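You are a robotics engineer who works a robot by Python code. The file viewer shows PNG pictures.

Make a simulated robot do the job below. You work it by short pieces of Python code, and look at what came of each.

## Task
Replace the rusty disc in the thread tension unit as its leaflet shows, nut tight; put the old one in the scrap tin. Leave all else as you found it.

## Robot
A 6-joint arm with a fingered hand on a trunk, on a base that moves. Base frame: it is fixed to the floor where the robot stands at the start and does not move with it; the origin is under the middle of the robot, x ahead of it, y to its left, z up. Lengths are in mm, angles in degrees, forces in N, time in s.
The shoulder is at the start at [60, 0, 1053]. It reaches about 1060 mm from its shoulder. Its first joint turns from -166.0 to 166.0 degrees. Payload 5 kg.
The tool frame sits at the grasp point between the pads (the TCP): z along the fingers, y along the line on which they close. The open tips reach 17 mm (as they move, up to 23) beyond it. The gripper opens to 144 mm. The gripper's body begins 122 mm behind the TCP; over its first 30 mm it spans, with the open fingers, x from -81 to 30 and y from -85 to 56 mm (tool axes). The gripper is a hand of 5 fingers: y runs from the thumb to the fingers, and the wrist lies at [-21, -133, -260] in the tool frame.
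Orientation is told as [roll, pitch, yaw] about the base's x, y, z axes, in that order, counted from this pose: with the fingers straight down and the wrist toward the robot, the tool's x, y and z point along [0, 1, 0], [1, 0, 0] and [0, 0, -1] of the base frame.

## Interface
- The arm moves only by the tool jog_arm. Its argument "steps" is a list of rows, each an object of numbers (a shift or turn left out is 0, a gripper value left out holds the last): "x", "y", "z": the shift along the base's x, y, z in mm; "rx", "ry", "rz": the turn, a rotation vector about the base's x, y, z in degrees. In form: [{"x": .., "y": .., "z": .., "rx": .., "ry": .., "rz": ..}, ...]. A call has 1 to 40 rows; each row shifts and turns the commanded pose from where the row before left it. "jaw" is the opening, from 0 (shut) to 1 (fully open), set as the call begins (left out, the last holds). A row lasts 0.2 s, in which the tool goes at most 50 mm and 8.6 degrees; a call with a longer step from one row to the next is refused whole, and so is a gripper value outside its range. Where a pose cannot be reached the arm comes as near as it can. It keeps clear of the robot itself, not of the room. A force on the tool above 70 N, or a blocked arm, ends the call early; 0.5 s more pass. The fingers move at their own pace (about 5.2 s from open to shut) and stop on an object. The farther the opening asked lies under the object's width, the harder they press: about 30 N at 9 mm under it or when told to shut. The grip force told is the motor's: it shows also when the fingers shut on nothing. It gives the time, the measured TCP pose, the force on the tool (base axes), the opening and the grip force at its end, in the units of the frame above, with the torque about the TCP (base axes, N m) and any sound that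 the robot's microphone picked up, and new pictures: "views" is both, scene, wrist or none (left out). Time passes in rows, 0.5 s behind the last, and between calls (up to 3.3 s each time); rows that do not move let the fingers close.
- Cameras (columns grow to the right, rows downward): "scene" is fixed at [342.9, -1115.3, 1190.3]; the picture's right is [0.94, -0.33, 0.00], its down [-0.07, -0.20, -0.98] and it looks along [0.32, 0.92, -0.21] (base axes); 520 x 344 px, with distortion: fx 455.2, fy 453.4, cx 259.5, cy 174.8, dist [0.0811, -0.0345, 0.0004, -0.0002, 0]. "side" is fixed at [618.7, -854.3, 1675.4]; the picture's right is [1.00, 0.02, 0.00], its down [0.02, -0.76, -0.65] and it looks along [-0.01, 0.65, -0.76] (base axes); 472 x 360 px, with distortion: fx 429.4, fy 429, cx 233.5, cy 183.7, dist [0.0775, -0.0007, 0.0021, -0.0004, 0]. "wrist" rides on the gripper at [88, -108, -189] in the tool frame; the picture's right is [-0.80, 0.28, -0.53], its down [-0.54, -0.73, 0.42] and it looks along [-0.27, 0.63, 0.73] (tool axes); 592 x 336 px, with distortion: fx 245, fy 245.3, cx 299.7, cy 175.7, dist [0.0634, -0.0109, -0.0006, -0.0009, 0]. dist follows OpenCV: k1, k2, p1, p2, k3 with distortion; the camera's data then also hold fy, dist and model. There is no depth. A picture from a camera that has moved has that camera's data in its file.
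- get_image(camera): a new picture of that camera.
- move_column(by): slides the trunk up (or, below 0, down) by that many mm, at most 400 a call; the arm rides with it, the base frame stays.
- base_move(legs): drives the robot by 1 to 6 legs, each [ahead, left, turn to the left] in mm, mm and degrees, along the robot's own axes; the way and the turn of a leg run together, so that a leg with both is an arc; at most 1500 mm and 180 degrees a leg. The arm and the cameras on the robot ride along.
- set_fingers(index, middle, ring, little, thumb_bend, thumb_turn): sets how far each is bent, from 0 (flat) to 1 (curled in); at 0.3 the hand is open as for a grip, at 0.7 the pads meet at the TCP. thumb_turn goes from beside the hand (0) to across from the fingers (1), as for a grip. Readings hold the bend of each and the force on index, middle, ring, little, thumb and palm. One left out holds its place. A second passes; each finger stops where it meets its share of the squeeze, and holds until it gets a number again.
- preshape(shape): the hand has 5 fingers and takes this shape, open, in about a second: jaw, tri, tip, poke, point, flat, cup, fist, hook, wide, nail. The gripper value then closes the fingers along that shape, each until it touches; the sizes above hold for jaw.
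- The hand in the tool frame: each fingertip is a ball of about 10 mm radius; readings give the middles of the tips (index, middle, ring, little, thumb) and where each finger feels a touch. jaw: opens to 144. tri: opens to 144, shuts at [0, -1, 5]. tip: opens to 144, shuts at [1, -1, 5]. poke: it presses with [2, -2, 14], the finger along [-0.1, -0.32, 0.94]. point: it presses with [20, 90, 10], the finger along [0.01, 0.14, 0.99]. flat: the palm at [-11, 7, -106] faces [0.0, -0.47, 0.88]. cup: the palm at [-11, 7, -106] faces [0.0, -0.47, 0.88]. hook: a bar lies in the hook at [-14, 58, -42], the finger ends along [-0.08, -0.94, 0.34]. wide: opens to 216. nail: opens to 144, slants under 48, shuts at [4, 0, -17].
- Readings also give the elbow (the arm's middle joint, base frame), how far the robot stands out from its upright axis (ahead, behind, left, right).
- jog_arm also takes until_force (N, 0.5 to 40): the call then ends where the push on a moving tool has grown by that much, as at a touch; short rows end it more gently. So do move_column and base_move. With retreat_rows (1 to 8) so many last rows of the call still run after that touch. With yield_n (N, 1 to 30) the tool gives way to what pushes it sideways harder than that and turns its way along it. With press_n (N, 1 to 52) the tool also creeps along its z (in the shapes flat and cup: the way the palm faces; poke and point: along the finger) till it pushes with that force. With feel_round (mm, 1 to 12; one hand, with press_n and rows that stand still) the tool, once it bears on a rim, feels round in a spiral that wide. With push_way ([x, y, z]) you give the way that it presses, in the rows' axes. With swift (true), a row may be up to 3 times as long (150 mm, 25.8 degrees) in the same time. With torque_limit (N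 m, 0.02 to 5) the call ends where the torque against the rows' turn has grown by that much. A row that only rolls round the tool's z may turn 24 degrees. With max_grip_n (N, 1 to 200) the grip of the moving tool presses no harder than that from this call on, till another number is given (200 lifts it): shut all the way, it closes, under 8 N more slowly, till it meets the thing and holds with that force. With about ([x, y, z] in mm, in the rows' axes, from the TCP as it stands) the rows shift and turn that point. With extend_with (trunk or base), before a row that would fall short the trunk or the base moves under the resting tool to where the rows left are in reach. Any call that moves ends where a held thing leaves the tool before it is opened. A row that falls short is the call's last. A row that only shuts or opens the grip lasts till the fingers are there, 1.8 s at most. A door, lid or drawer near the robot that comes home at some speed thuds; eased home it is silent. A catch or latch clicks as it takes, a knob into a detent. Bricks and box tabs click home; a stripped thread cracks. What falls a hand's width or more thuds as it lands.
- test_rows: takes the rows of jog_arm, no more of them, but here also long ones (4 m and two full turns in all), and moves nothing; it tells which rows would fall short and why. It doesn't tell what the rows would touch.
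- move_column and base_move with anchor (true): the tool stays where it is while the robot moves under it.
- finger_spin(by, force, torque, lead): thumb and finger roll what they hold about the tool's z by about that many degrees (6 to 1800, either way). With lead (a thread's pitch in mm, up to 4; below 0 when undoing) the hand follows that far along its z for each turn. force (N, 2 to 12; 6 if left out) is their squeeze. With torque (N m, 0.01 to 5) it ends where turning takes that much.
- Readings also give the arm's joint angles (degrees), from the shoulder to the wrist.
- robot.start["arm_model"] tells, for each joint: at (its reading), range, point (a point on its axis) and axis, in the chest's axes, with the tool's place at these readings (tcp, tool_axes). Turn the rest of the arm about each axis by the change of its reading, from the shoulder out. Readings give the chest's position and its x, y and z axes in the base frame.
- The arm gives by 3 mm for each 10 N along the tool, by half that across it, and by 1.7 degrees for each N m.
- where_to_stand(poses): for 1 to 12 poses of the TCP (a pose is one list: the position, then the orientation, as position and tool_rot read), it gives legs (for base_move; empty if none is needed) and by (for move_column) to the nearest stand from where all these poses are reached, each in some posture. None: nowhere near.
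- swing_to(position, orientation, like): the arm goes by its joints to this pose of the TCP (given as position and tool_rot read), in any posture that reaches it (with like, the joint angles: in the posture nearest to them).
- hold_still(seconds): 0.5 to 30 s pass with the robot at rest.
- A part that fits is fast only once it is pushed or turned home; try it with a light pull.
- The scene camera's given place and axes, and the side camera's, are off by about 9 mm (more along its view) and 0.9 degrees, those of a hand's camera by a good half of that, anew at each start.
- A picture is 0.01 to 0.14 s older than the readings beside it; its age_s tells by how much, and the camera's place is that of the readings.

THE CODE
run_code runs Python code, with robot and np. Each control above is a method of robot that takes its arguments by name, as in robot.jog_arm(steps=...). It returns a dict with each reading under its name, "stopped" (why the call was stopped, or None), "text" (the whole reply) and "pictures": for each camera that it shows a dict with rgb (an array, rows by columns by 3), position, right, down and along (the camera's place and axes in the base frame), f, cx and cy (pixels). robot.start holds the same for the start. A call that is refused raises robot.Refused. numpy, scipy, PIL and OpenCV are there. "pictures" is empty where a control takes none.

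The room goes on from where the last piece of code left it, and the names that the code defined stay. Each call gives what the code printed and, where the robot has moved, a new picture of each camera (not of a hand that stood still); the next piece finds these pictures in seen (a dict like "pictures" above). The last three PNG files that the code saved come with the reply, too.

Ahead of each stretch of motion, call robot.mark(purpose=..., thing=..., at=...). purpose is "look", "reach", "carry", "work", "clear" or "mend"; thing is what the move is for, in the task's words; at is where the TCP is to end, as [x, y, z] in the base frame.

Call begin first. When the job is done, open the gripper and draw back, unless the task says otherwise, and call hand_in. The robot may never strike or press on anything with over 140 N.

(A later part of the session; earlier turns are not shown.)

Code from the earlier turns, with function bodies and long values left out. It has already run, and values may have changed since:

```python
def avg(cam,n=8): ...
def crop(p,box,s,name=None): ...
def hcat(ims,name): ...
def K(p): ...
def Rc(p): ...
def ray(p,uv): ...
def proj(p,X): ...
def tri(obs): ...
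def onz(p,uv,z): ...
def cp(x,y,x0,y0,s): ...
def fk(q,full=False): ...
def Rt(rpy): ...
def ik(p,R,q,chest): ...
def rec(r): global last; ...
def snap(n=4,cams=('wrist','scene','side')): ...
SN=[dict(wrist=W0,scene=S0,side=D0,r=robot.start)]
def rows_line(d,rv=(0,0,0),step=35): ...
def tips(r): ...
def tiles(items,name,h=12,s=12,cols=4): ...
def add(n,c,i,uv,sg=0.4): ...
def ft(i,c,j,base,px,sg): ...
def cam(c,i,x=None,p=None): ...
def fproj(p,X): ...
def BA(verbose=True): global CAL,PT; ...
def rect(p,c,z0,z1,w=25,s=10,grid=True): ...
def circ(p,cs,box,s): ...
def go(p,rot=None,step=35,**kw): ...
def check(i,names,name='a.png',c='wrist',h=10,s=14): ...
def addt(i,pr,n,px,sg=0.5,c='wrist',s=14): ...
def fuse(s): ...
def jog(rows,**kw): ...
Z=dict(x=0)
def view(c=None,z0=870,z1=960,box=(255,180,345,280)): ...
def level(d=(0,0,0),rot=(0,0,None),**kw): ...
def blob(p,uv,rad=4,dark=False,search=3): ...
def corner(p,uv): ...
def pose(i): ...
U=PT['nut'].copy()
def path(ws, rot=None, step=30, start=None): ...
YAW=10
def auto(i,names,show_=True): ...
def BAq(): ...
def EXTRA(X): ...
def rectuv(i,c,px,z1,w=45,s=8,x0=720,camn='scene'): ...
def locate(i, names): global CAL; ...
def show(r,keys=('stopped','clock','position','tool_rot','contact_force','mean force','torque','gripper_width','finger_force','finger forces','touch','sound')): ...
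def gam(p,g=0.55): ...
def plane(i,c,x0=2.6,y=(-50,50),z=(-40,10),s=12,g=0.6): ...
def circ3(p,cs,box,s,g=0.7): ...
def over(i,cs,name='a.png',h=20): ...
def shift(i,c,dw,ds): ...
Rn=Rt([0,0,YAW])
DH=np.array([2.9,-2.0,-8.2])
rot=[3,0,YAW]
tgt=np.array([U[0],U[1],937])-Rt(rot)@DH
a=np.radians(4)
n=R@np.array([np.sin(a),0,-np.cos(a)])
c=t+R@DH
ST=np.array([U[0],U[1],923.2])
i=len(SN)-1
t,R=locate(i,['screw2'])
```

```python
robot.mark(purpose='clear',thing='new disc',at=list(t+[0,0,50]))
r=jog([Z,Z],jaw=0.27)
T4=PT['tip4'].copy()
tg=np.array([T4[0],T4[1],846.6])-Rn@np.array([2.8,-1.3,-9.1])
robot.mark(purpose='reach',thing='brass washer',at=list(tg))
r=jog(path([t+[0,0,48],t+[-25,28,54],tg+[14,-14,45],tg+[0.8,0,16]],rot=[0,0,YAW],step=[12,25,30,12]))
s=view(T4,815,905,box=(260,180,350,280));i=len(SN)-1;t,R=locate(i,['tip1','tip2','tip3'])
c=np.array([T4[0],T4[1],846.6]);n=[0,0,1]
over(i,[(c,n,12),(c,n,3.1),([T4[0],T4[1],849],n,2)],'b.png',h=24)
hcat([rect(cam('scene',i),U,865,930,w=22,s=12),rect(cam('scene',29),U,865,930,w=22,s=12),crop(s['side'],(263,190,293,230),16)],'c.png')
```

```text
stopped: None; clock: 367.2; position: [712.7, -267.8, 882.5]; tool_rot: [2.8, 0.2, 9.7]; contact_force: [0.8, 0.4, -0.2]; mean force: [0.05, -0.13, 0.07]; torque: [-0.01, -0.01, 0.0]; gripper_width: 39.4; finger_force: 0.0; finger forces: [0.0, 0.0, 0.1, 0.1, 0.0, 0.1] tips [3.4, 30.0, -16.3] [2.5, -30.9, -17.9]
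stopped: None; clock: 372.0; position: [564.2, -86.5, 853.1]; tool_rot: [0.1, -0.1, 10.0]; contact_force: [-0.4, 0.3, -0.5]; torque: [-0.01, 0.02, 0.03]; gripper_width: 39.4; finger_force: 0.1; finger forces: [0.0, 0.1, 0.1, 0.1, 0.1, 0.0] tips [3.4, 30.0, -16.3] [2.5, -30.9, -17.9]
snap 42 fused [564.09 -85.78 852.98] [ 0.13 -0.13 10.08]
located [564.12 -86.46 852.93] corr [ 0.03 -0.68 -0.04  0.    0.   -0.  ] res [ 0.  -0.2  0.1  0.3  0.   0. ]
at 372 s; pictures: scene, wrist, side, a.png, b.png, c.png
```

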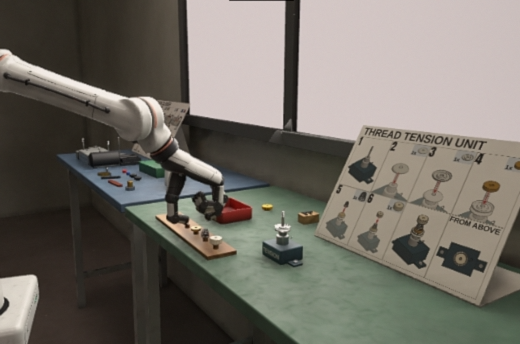

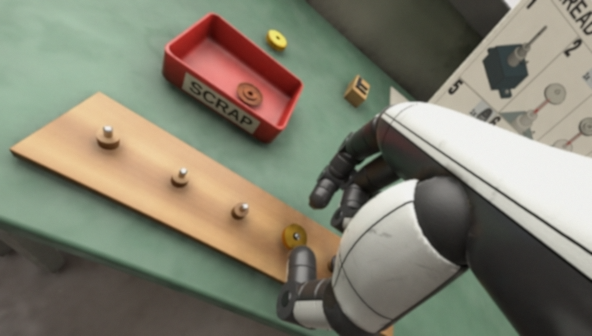

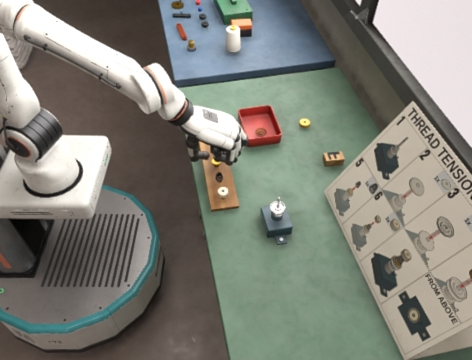

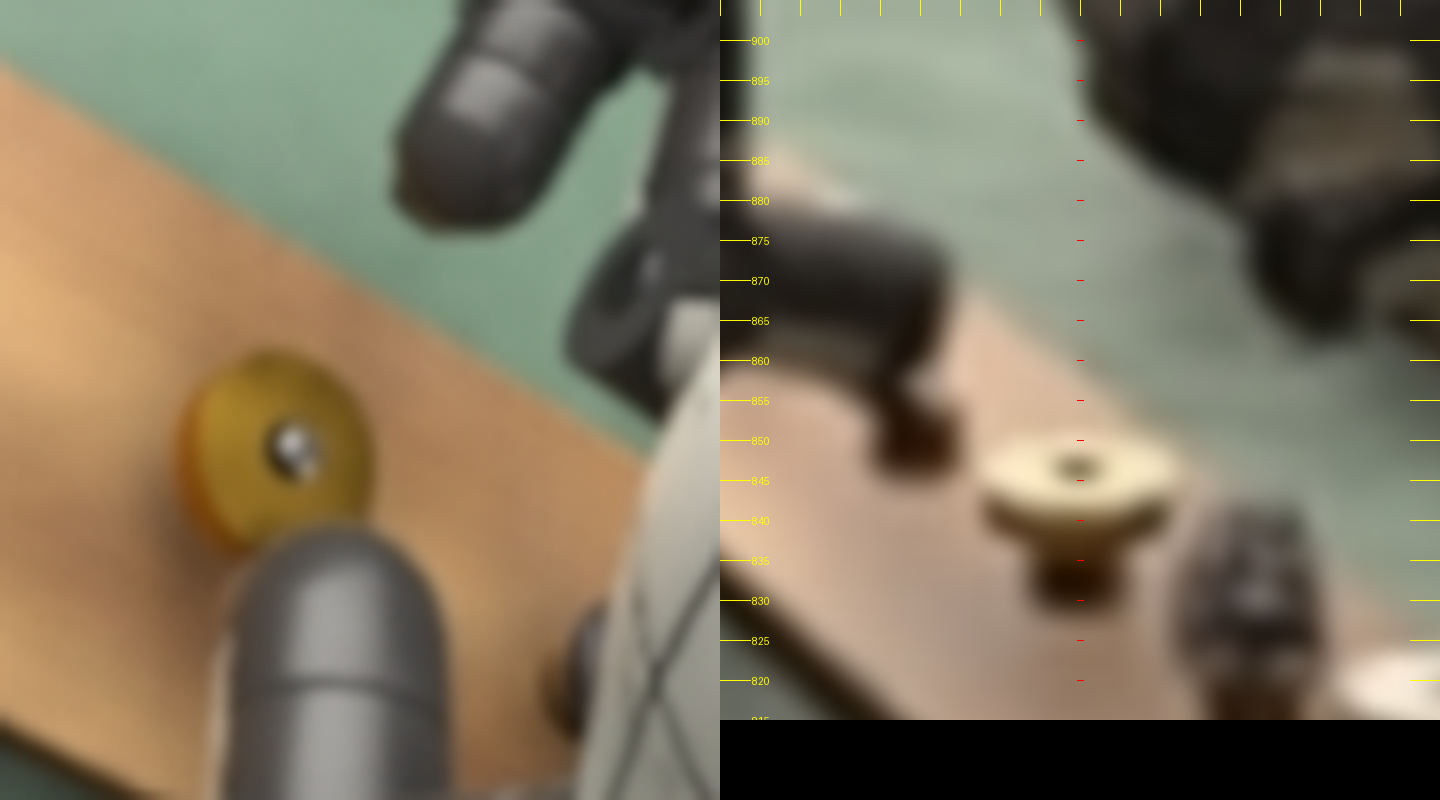

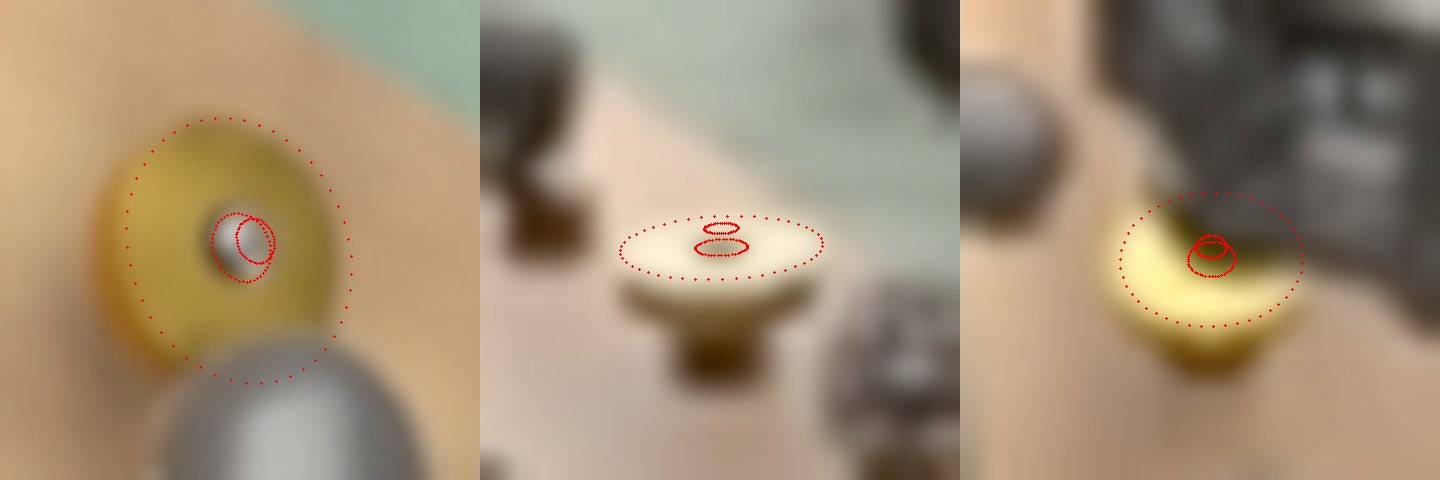

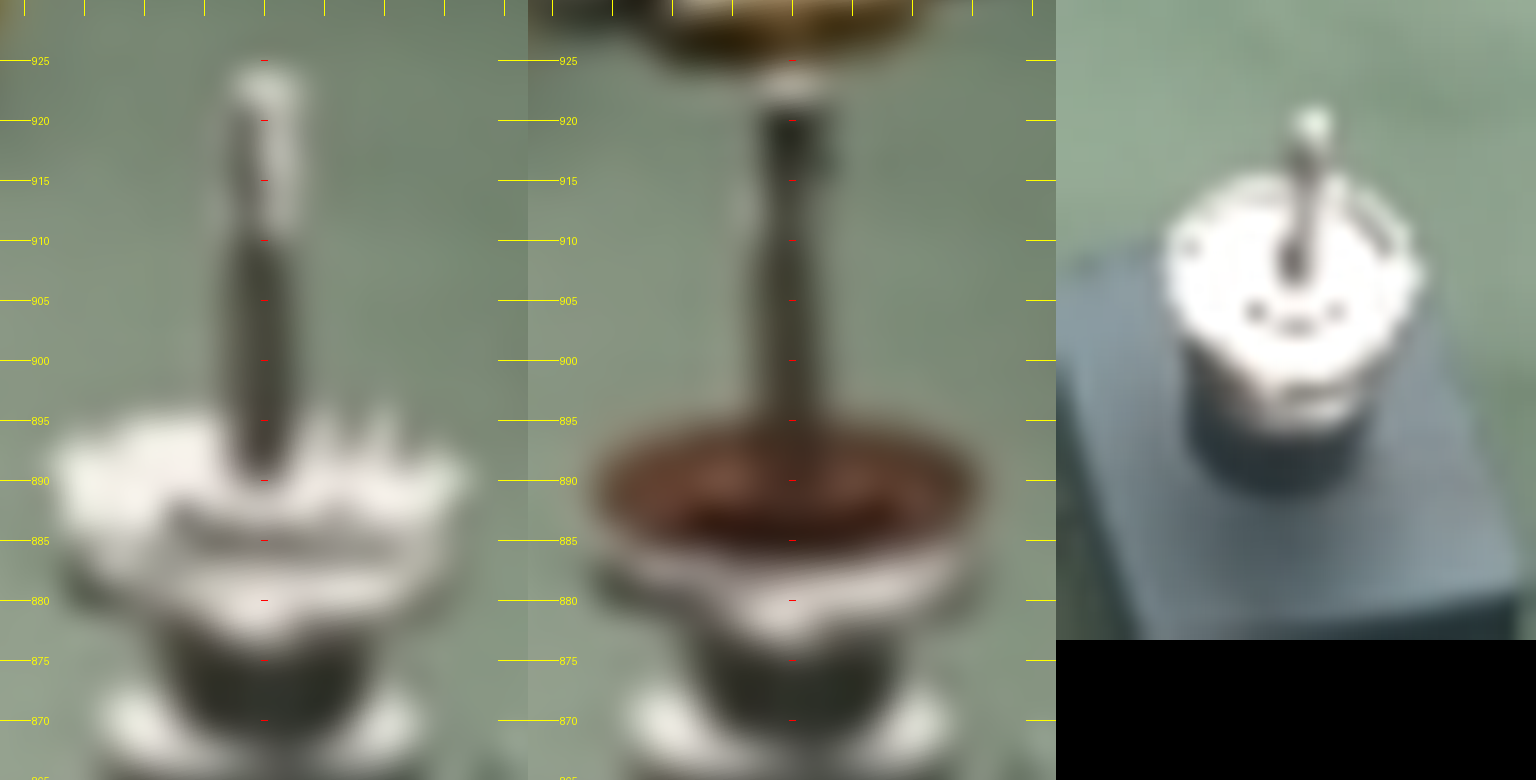

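```python
X=shift(i,c,(-1.3,-0.3),(-0.15,0.2))
tg=np.array([X[0],X[1],846.3])-R@np.array([2.8,-1.3,-9.2]);d=tg-t;print(d)
r=jog([dict(x=d[0],y=d[1]*0.7,z=d[2]/4)]+[dict(z=d[2]/4)]*3,jaw=0.2,until_force=4)
r=jog([Z]*5,jaw=0,max_grip_n=5)
s=view(T4,815,905,box=(270,170,360,270));i=len(SN)-1;t,R=locate(i,['tip1','tip2','tip3']);WH=R.T@(X-t);print(WH)
```

```text
centre [560.88 -84.63 845.83] [array([ 0., -0.]), array([-0., -0.])]
[ -1.46  -0.67 -15.84]
stopped: None; clock: 373.3; position: [562.4, -87.8, 836.7]; tool_rot: [0.1, -0.1, 10.0]; contact_force: [0.6, 0.0, -0.6]; torque: [-0.01, 0.0, -0.01]; gripper_width: 28.8; finger_force: 0.1; finger forces: [0.0, 0.0, 0.0, 0.1, 0.0, 0.0] tips [2.7, 23.5, -15.9] [2.9, -26.4, -17.6]
stopped: None; clock: 375.4; position: [562.5, -88.0, 836.8]; tool_rot: [0.1, -0.1, 10.0]; contact_force: [0.4, -1.1, 0.0]; mean force: [0.32, -0.25, 0.16]; torque: [0.0, 0.01, 0.0]; gripper_width: 14.4; finger_force: 4.8; finger forces: [4.7, 0.0, 0.1, 0.1, 4.5, 0.0]; touch: [[-0.9, 8.5, -7.0], None, None, None, [-1.8, -13.4, -7.8]] tips [3.4, 16.0, -16.6] [3.0, -21.1, -18.0]
snap 43 fused [562.7  -87.09 836.9 ] [ 0.11 -0.18 10.06]
located [562.66 -87.23 837.15] corr [-0.04 -0.13  0.26  0.02  0.   -0.01] res [-0.  -0.3  0.1  0.2  0.1  0.1]
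[ 2.89 -1.27 -8.68]
at 375 s; pictures: scene, wrist, side, a.png
```

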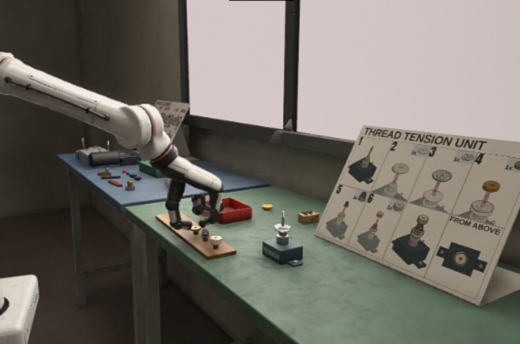

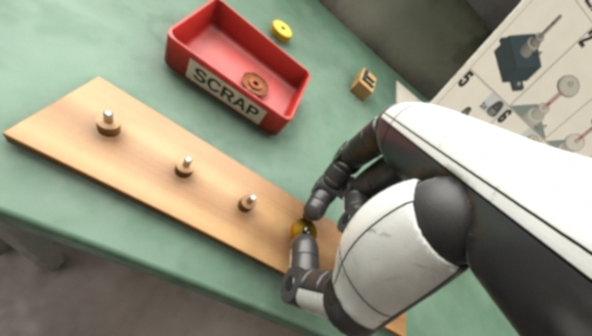

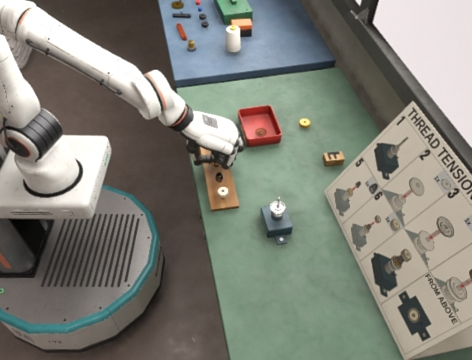

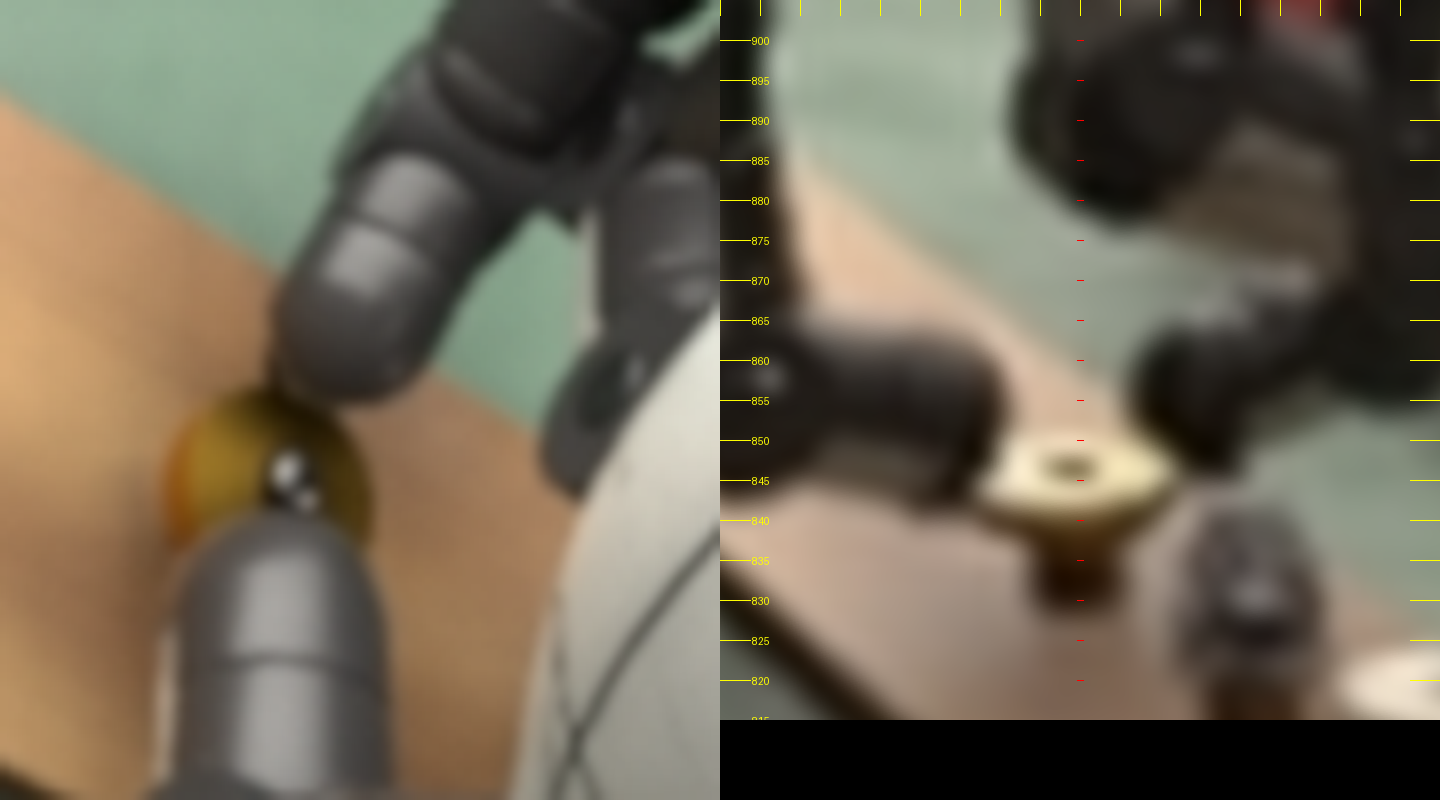

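```python
WH=np.array([2.9,-2.3,-8.0]);rot=[4,0,YAW]
tgt=np.array([U[0],U[1],938])-Rt(rot)@WH+[0,-0.5,0];print(tgt)
robot.mark(purpose='carry',thing='brass washer',at=[tgt[0],tgt[1],888])
rows=[dict(z=1.5),dict(z=2.5)]+path([t+[0,0,18],t+[6,-6,42],[640,-180,935],tgt+[-12,14,12],tgt],rot=rot,step=[5,12,28,26,10],start=t+[0,0,4])
r=jog(rows)
s=view(box=(260,180,350,280));i=len(SN)-1;t,R=locate(i,['screw2'])
a=np.radians(5);n=R@np.array([np.sin(a),0,-np.cos(a)]);c=t+R@WH;print(c-U,n)
over(i,[(c,n,12),(c-4*n,n,12),(c,n,3.1),(ST,[0,0,1],2.5),([U[0],U[1],890],[0,0,1],16.3)],'b.png',h=24)
```

```text
[ 713.08 -267.15  929.82]
stopped: None; clock: 381.3; position: [713.5, -268.5, 929.4]; tool_rot: [3.8, -0.3, 10.2]; contact_force: [0.0, 0.4, 0.0]; torque: [-0.01, -0.02, 0.0]; gripper_width: 14.5; finger_force: 4.8; finger forces: [4.5, 0.1, 0.1, 0.1, 4.5, 0.0]; touch: [[-0.8, 8.4, -6.7], None, None, None, [-2.1, -13.0, -7.4]] tips [3.4, 16.0, -16.6] [4.1, -21.7, -17.8]
snap 44 fused [ 714.12 -267.81  929.9 ] [ 3.65 -0.3  10.21]
located [ 713.91 -267.89  929.83] corr [-0.2  -0.08 -0.07 -0.    0.01  0.  ] res [-0.   0.1]
[ 0.78 -1.21  8.86] [-0.01  0.02  1.  ]
at 381 s; pictures: scene, wrist, side, a.png, b.png
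```

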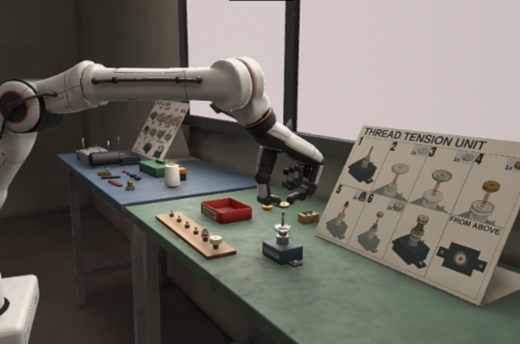

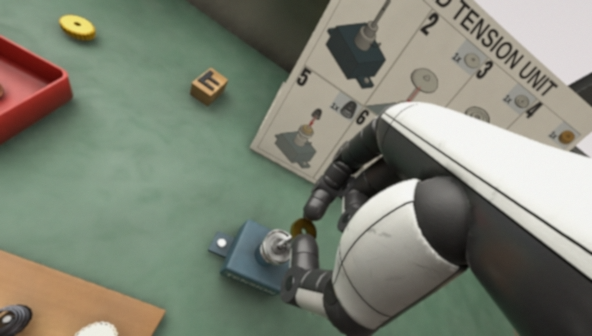

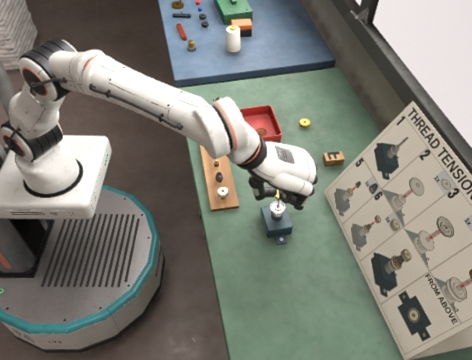

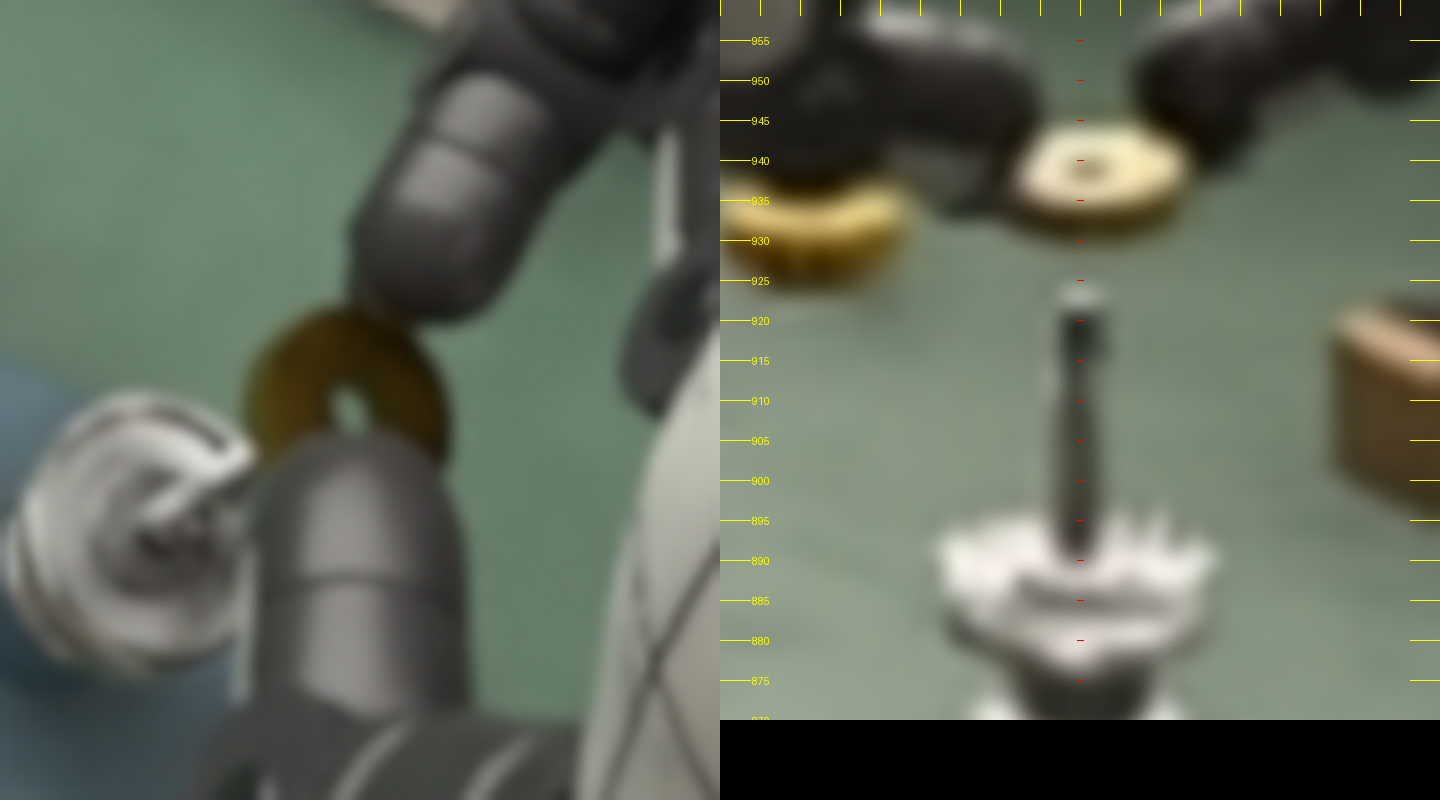

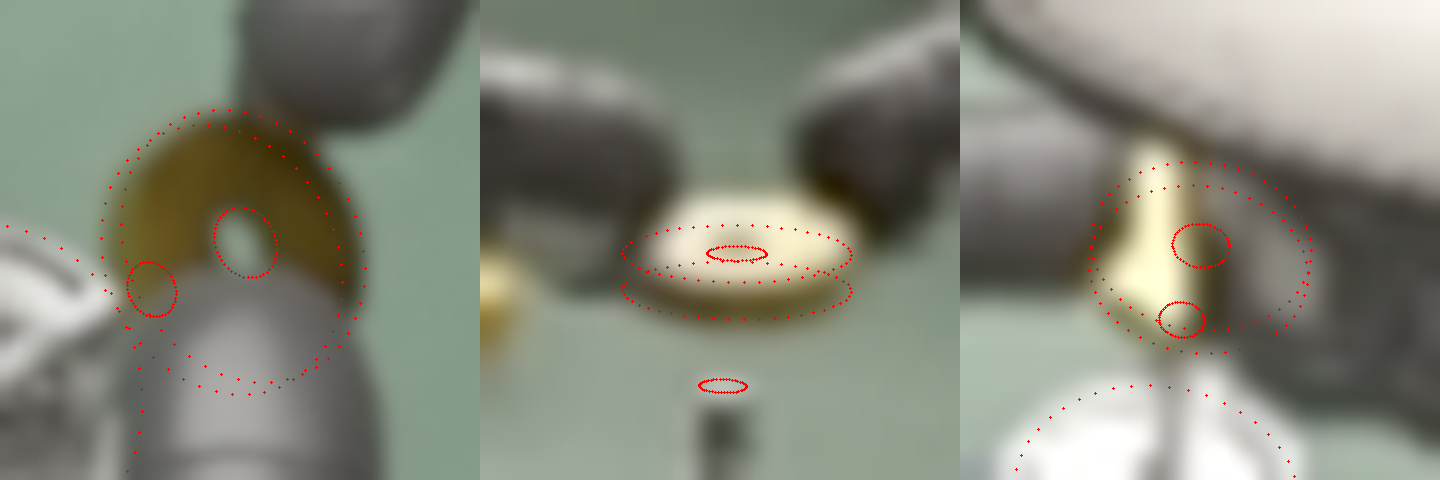

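```python
X=shift(i,c,(0.6,-0.3),(0.2,-0.55));WH=R.T@(X-t);print(WH)
rot=[0.5,0,YAW]
tgt=np.array([U[0],U[1],933])-Rt(rot)@WH;print(tgt-t)
r=jog(path([tgt],rot=rot,step=3))
s=view(box=(260,180,350,280));i=len(SN)-1;t,R=locate(i,['screw2'])
n=R@np.array([0,0,-1.]);c=t+R@WH;print(c-U,n)
over(i,[(c,n,12),(c-4*n,n,12),(c,n,3.1),(c-5*n,n,3.1),([U[0],U[1],890],[0,0,1],16.3)],'b.png',h=24)
```

```text
centre [ 711.38 -266.05  939.07] [array([ 0.2, -0.2]), array([-0.1,  0.1])]
[ 2.84 -2.12 -9.09]
[-0.94  0.79 -5.94]
stopped: None; clock: 382.6; position: [711.4, -267.1, 924.2]; tool_rot: [0.9, -0.1, 9.8]; contact_force: [0.6, -0.9, 0.6]; torque: [0.0, 0.0, -0.03]; gripper_width: 13.1; finger_force: 4.9; finger forces: [4.4, 0.0, 0.0, 0.0, 4.4, 0.1]; touch: [[-1.5, 9.5, -6.2], None, None, None, [-2.2, -12.1, -6.0]] tips [4.3, 15.3, -15.1] [2.5, -21.3, -17.1]
snap 45 fused [ 711.23 -266.83  924.09] [ 0.85 -0.08  9.79]
located [ 711.7  -266.8   924.27] corr [ 0.48  0.03  0.17  0.   -0.01 -0.01] res [ 0.1 -0.2]
[-1.26  0.25  4.28] [ 0.   -0.01  1.  ]
at 383 s; pictures: scene, wrist, side, a.png, b.png
```

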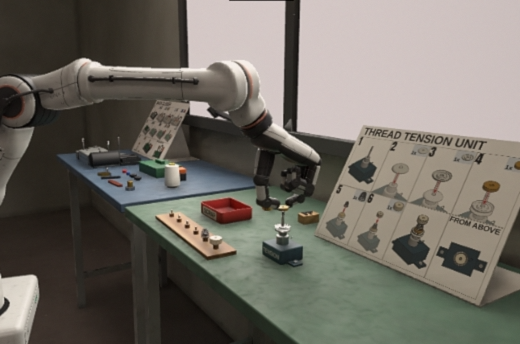

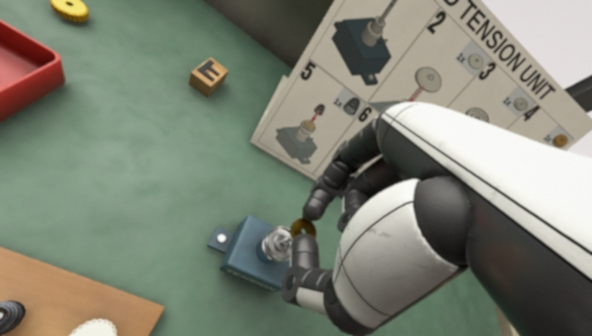

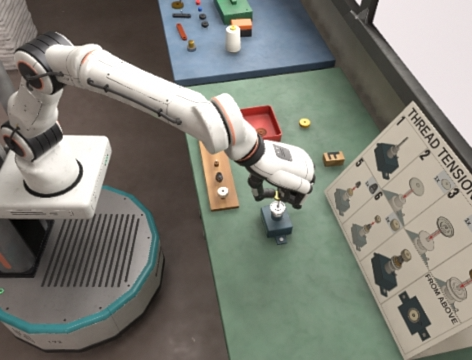

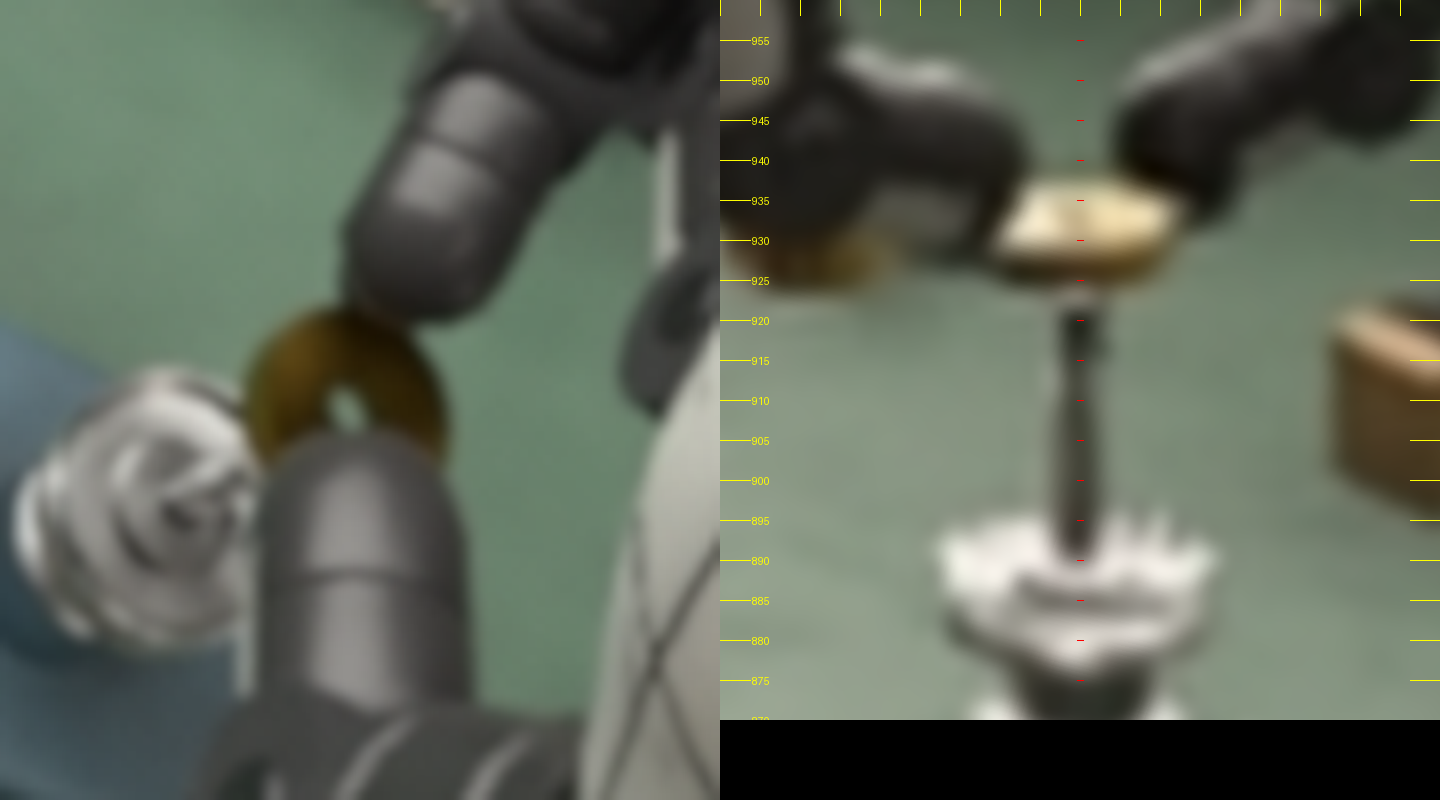

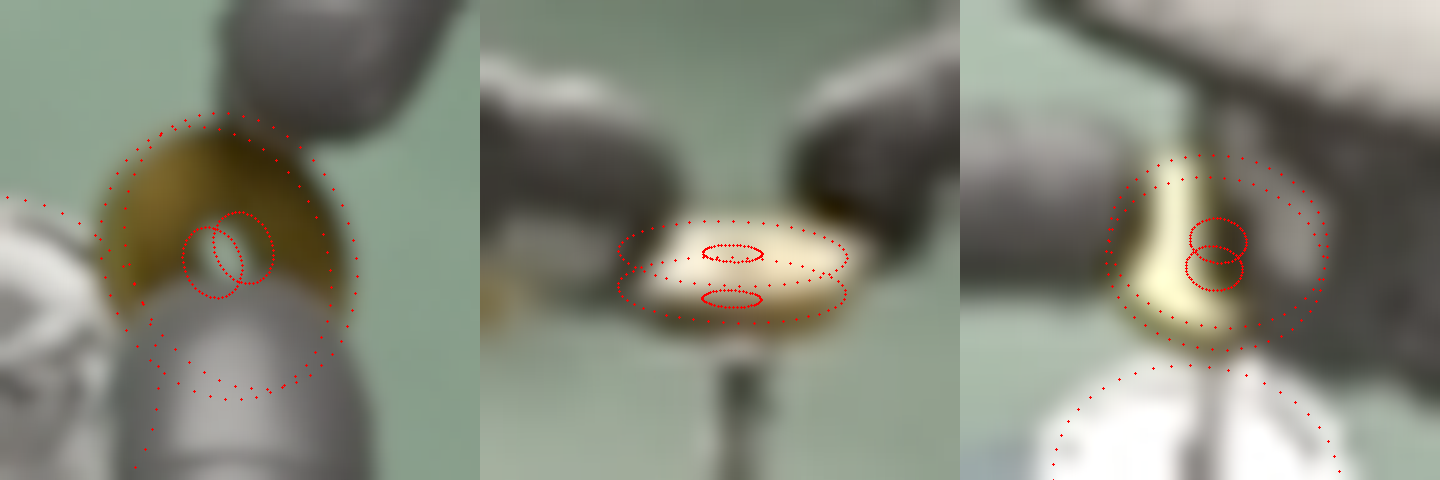

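```python
r=jog([dict(x=0.5,y=-0.1,z=-1)]+[dict(z=-1)]*11,until_force=2.5)
s=view(box=(260,180,350,280));i=len(SN)-1;t,R=locate(i,['screw2']);print(t+R@WH-U)
```

```text
stopped: None; clock: 385.3; position: [712.7, -268.1, 911.8]; tool_rot: [0.9, -0.1, 9.8]; contact_force: [-0.5, -0.1, 0.1]; torque: [0.01, 0.01, -0.02]; gripper_width: 13.1; finger_force: 4.5; finger forces: [4.3, 0.0, 0.0, 0.0, 4.4, 0.0]; touch: [[-0.8, 10.3, -6.5], None, None, None, [-1.9, -11.2, -5.2]] tips [4.3, 15.3, -15.1] [2.5, -21.3, -17.1]
snap 46 fused [ 712.45 -267.03  912.08] [ 0.84 -0.09  9.8 ]
located [ 712.31 -267.3   912.04] corr [-0.15 -0.27 -0.04 -0.01  0.    0.  ] res [0.1 0.1]
[-0.66 -0.24 -7.95]
at 385 s; pictures: scene, wrist, side, a.png
```

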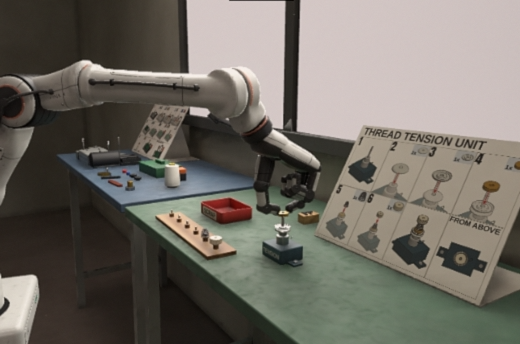

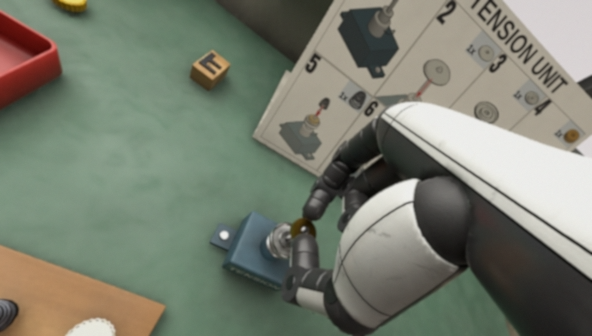

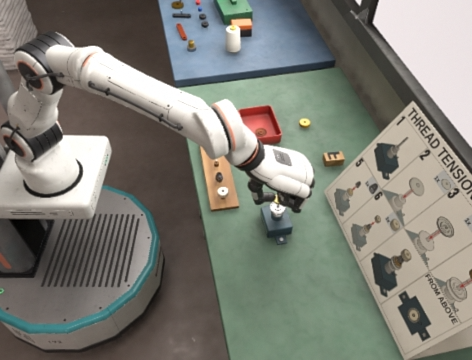

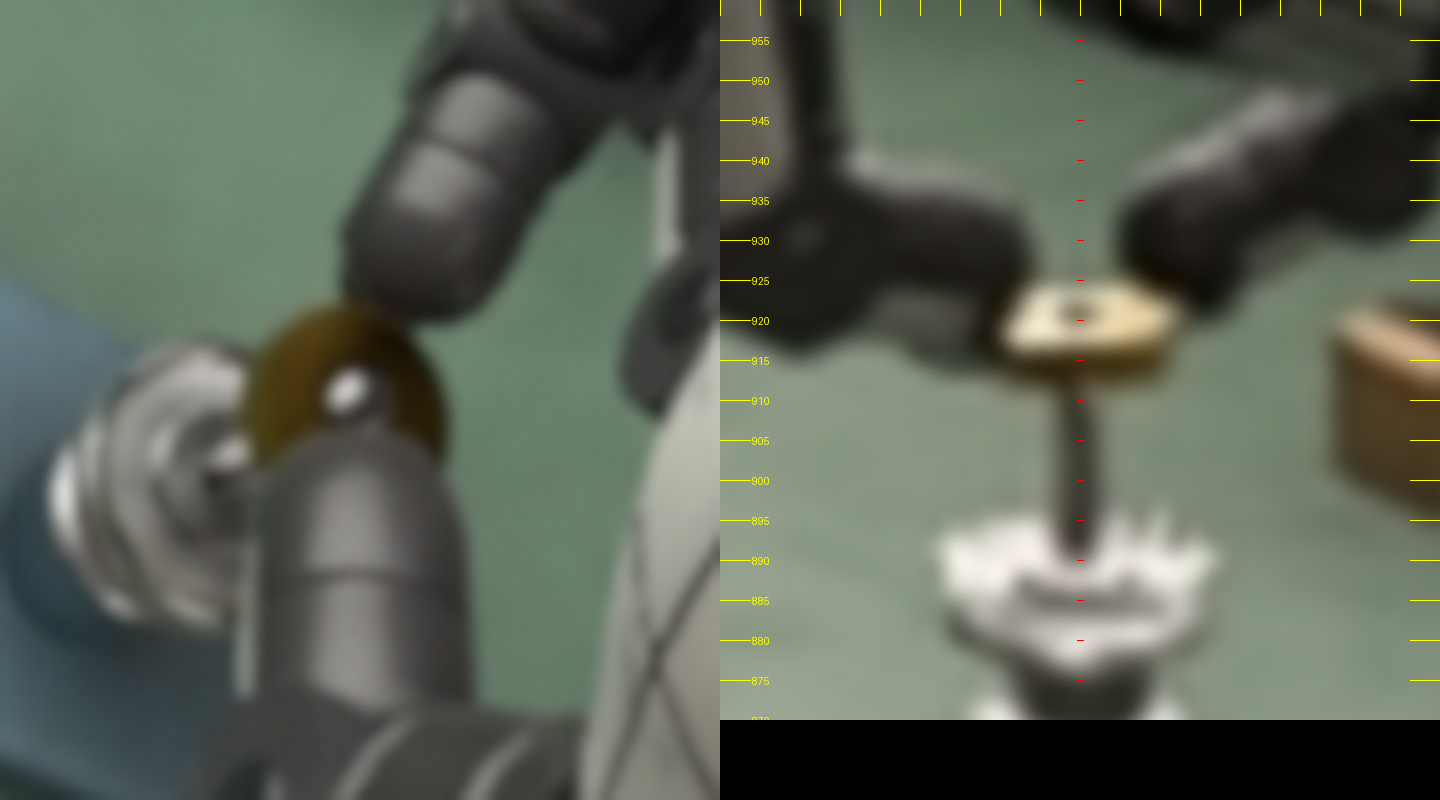

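```python
r=jog([dict(x=0.1,z=-3)]+[dict(z=-4)]*4+[dict(z=-1.2)]*8,until_force=3)
s=view(box=(260,180,350,280));i=len(SN)-1;t,R=locate(i,['screw2']);print(t+R@WH)
```

```text
stopped: stopped in row 13: the force on the tool changed by as much as was asked; the commanded pose now lies on the row's line, as far along as the tool got; clock: 388.5; position: [713.0, -266.5, 886.6]; tool_rot: [0.9, -0.1, 9.8]; contact_force: [1.1, 0.6, 0.0]; torque: [0.0, -0.02, 0.02]; gripper_width: 13.2; finger_force: 4.9; finger forces: [5.1, 0.1, 0.0, 0.0, 4.4, 0.0]; touch: [[0.2, 10.2, -7.4], None, None, None, [-1.0, -12.5, -7.5]] tips [4.3, 15.3, -15.1] [3.6, -20.2, -17.1]
snap 47 fused [ 712.41 -266.92  887.06] [ 0.86 -0.11  9.79]
located [ 712.28 -266.94  887.  ] corr [-0.13 -0.03 -0.05 -0.    0.    0.  ] res [-0.   0.1]
[ 709.71 -264.64  896.13]
at 388 s; pictures: scene, wrist, side, a.png
```

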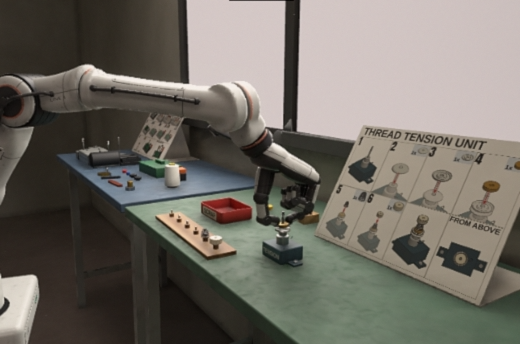

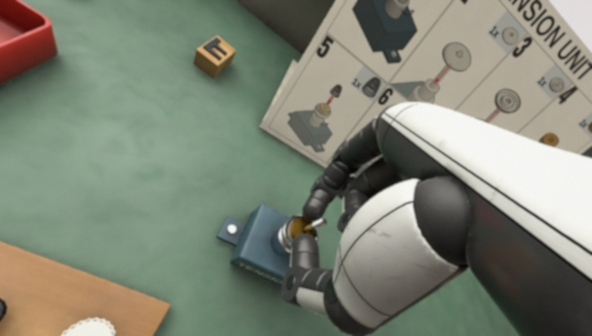

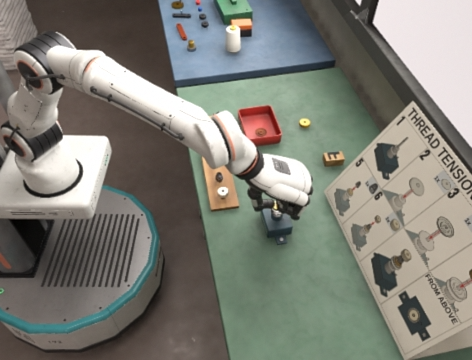

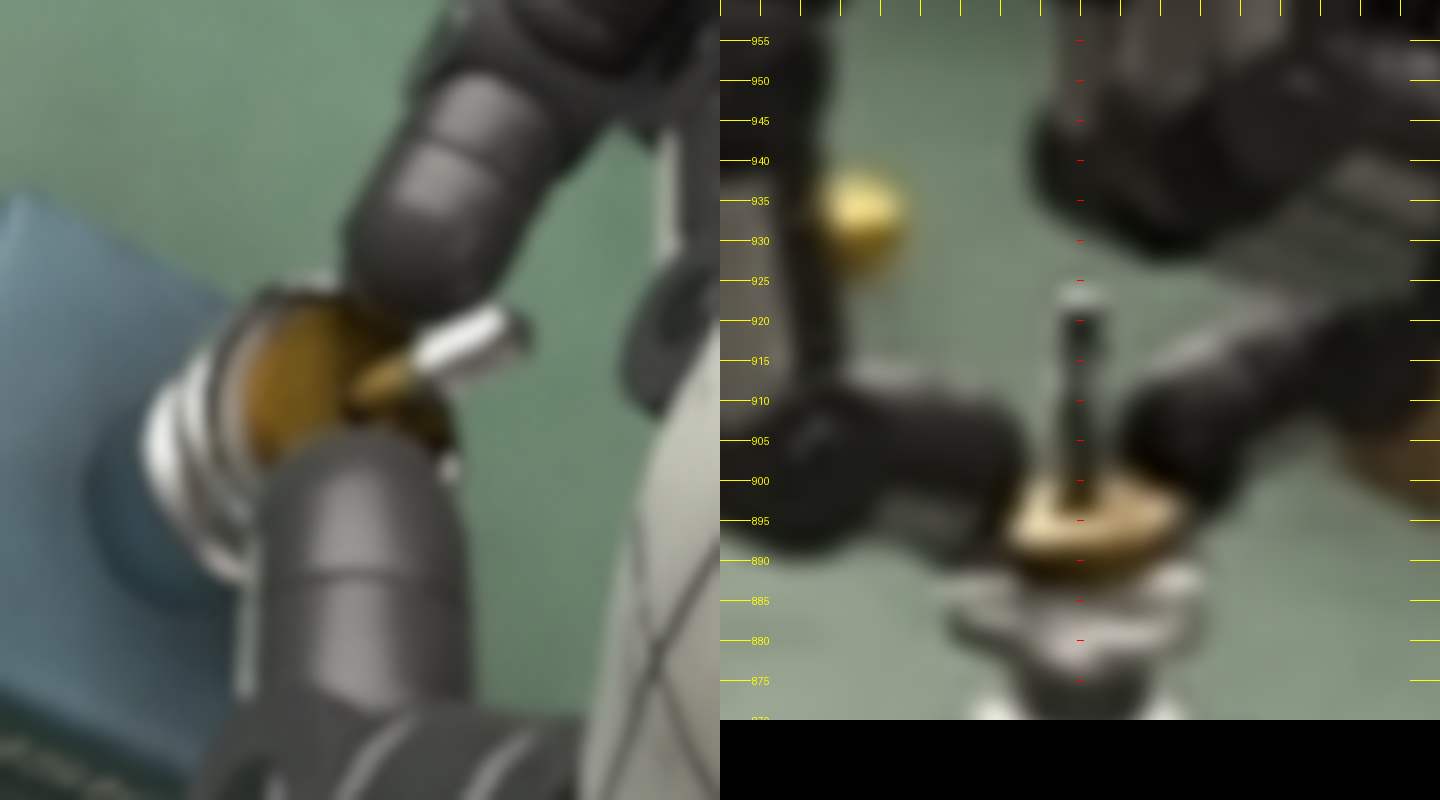

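```python
robot.mark(purpose='clear',thing='brass washer',at=list(t+[-40,35,65]))
r=jog([Z,Z],jaw=0.22)
mid=t+[-40,35,65]
r=jog(path([t+[0,0,44],mid],rot=[0,0,YAW],step=[12,28]))
T5=PT['tip5'].copy()
tg=np.array([T5[0]+0.4,T5[1]-0.4,860.2])
robot.mark(purpose='reach',thing='spring',at=list(tg))
r=rec(robot.preshape(shape='tip'))
r=jog(path([tg+[25,-22,62],tg+[0.6,0,40],tg+[0.6,0,20]],step=[15,12,8],start=mid),jaw=0.22,max_grip_n=20)
s=view(T5,815,905,box=(255,190,345,290));i=len(SN)-1;t,R=locate(i,['tip2','tip3','tip4'])
c=np.array([T5[0],T5[1],841]);n=np.array([0,0,1.])
over(i,[(c,n,10),(c+17*n,n,5.5),(c-12*n,n,6)],'b.png',h=24)
```

```text
stopped: None; clock: 390.2; position: [712.9, -266.4, 886.8]; tool_rot: [0.9, -0.1, 9.8]; contact_force: [0.1, 0.0, 0.3]; mean force: [0.27, -0.01, 0.16]; torque: [0.02, 0.01, 0.0]; gripper_width: 33.0; finger_force: 0.0; finger forces: [0.0, 0.0, 0.0, 0.1, 0.0, 0.1] tips [2.3, 26.6, -16.0] [2.3, -27.4, -18.7]
stopped: None; clock: 392.4; position: [672.5, -232.8, 951.4]; tool_rot: [-0.2, 0.1, 10.2]; contact_force: [-0.6, -0.3, 0.6]; torque: [-0.03, -0.02, 0.03]; gripper_width: 33.0; finger_force: 0.0; finger forces: [0.0, 0.0, 0.1, 0.1, 0.0, 0.0] tips [2.7, 26.9, -15.8] [2.3, -27.4, -18.7]
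stopped: None; clock: 398.0; position: [573.1, -141.2, 878.9]; tool_rot: [-0.3, 0.2, 10.2]; contact_force: [-0.3, -0.3, -1.2]; torque: [-0.01, 0.0, 0.01]; gripper_width: 29.1; finger_force: 0.1; finger forces: [0.0, 0.1, 0.0, 0.0, 0.0, 0.1] tips [-0.3, 24.7, 6.3] [-0.7, -26.8, 5.1]
snap 48 fused [ 572.67 -141.35  879.6 ] [-0.26  0.18 10.21]
located [ 572.91 -140.7   879.85] corr [ 0.24  0.65  0.25  0.02  0.   -0.02] res [ 0.1 -0.2 -0.1 -0.1 -0.   0. ]
at 398 s; pictures: scene, wrist, side, a.png, b.png
```

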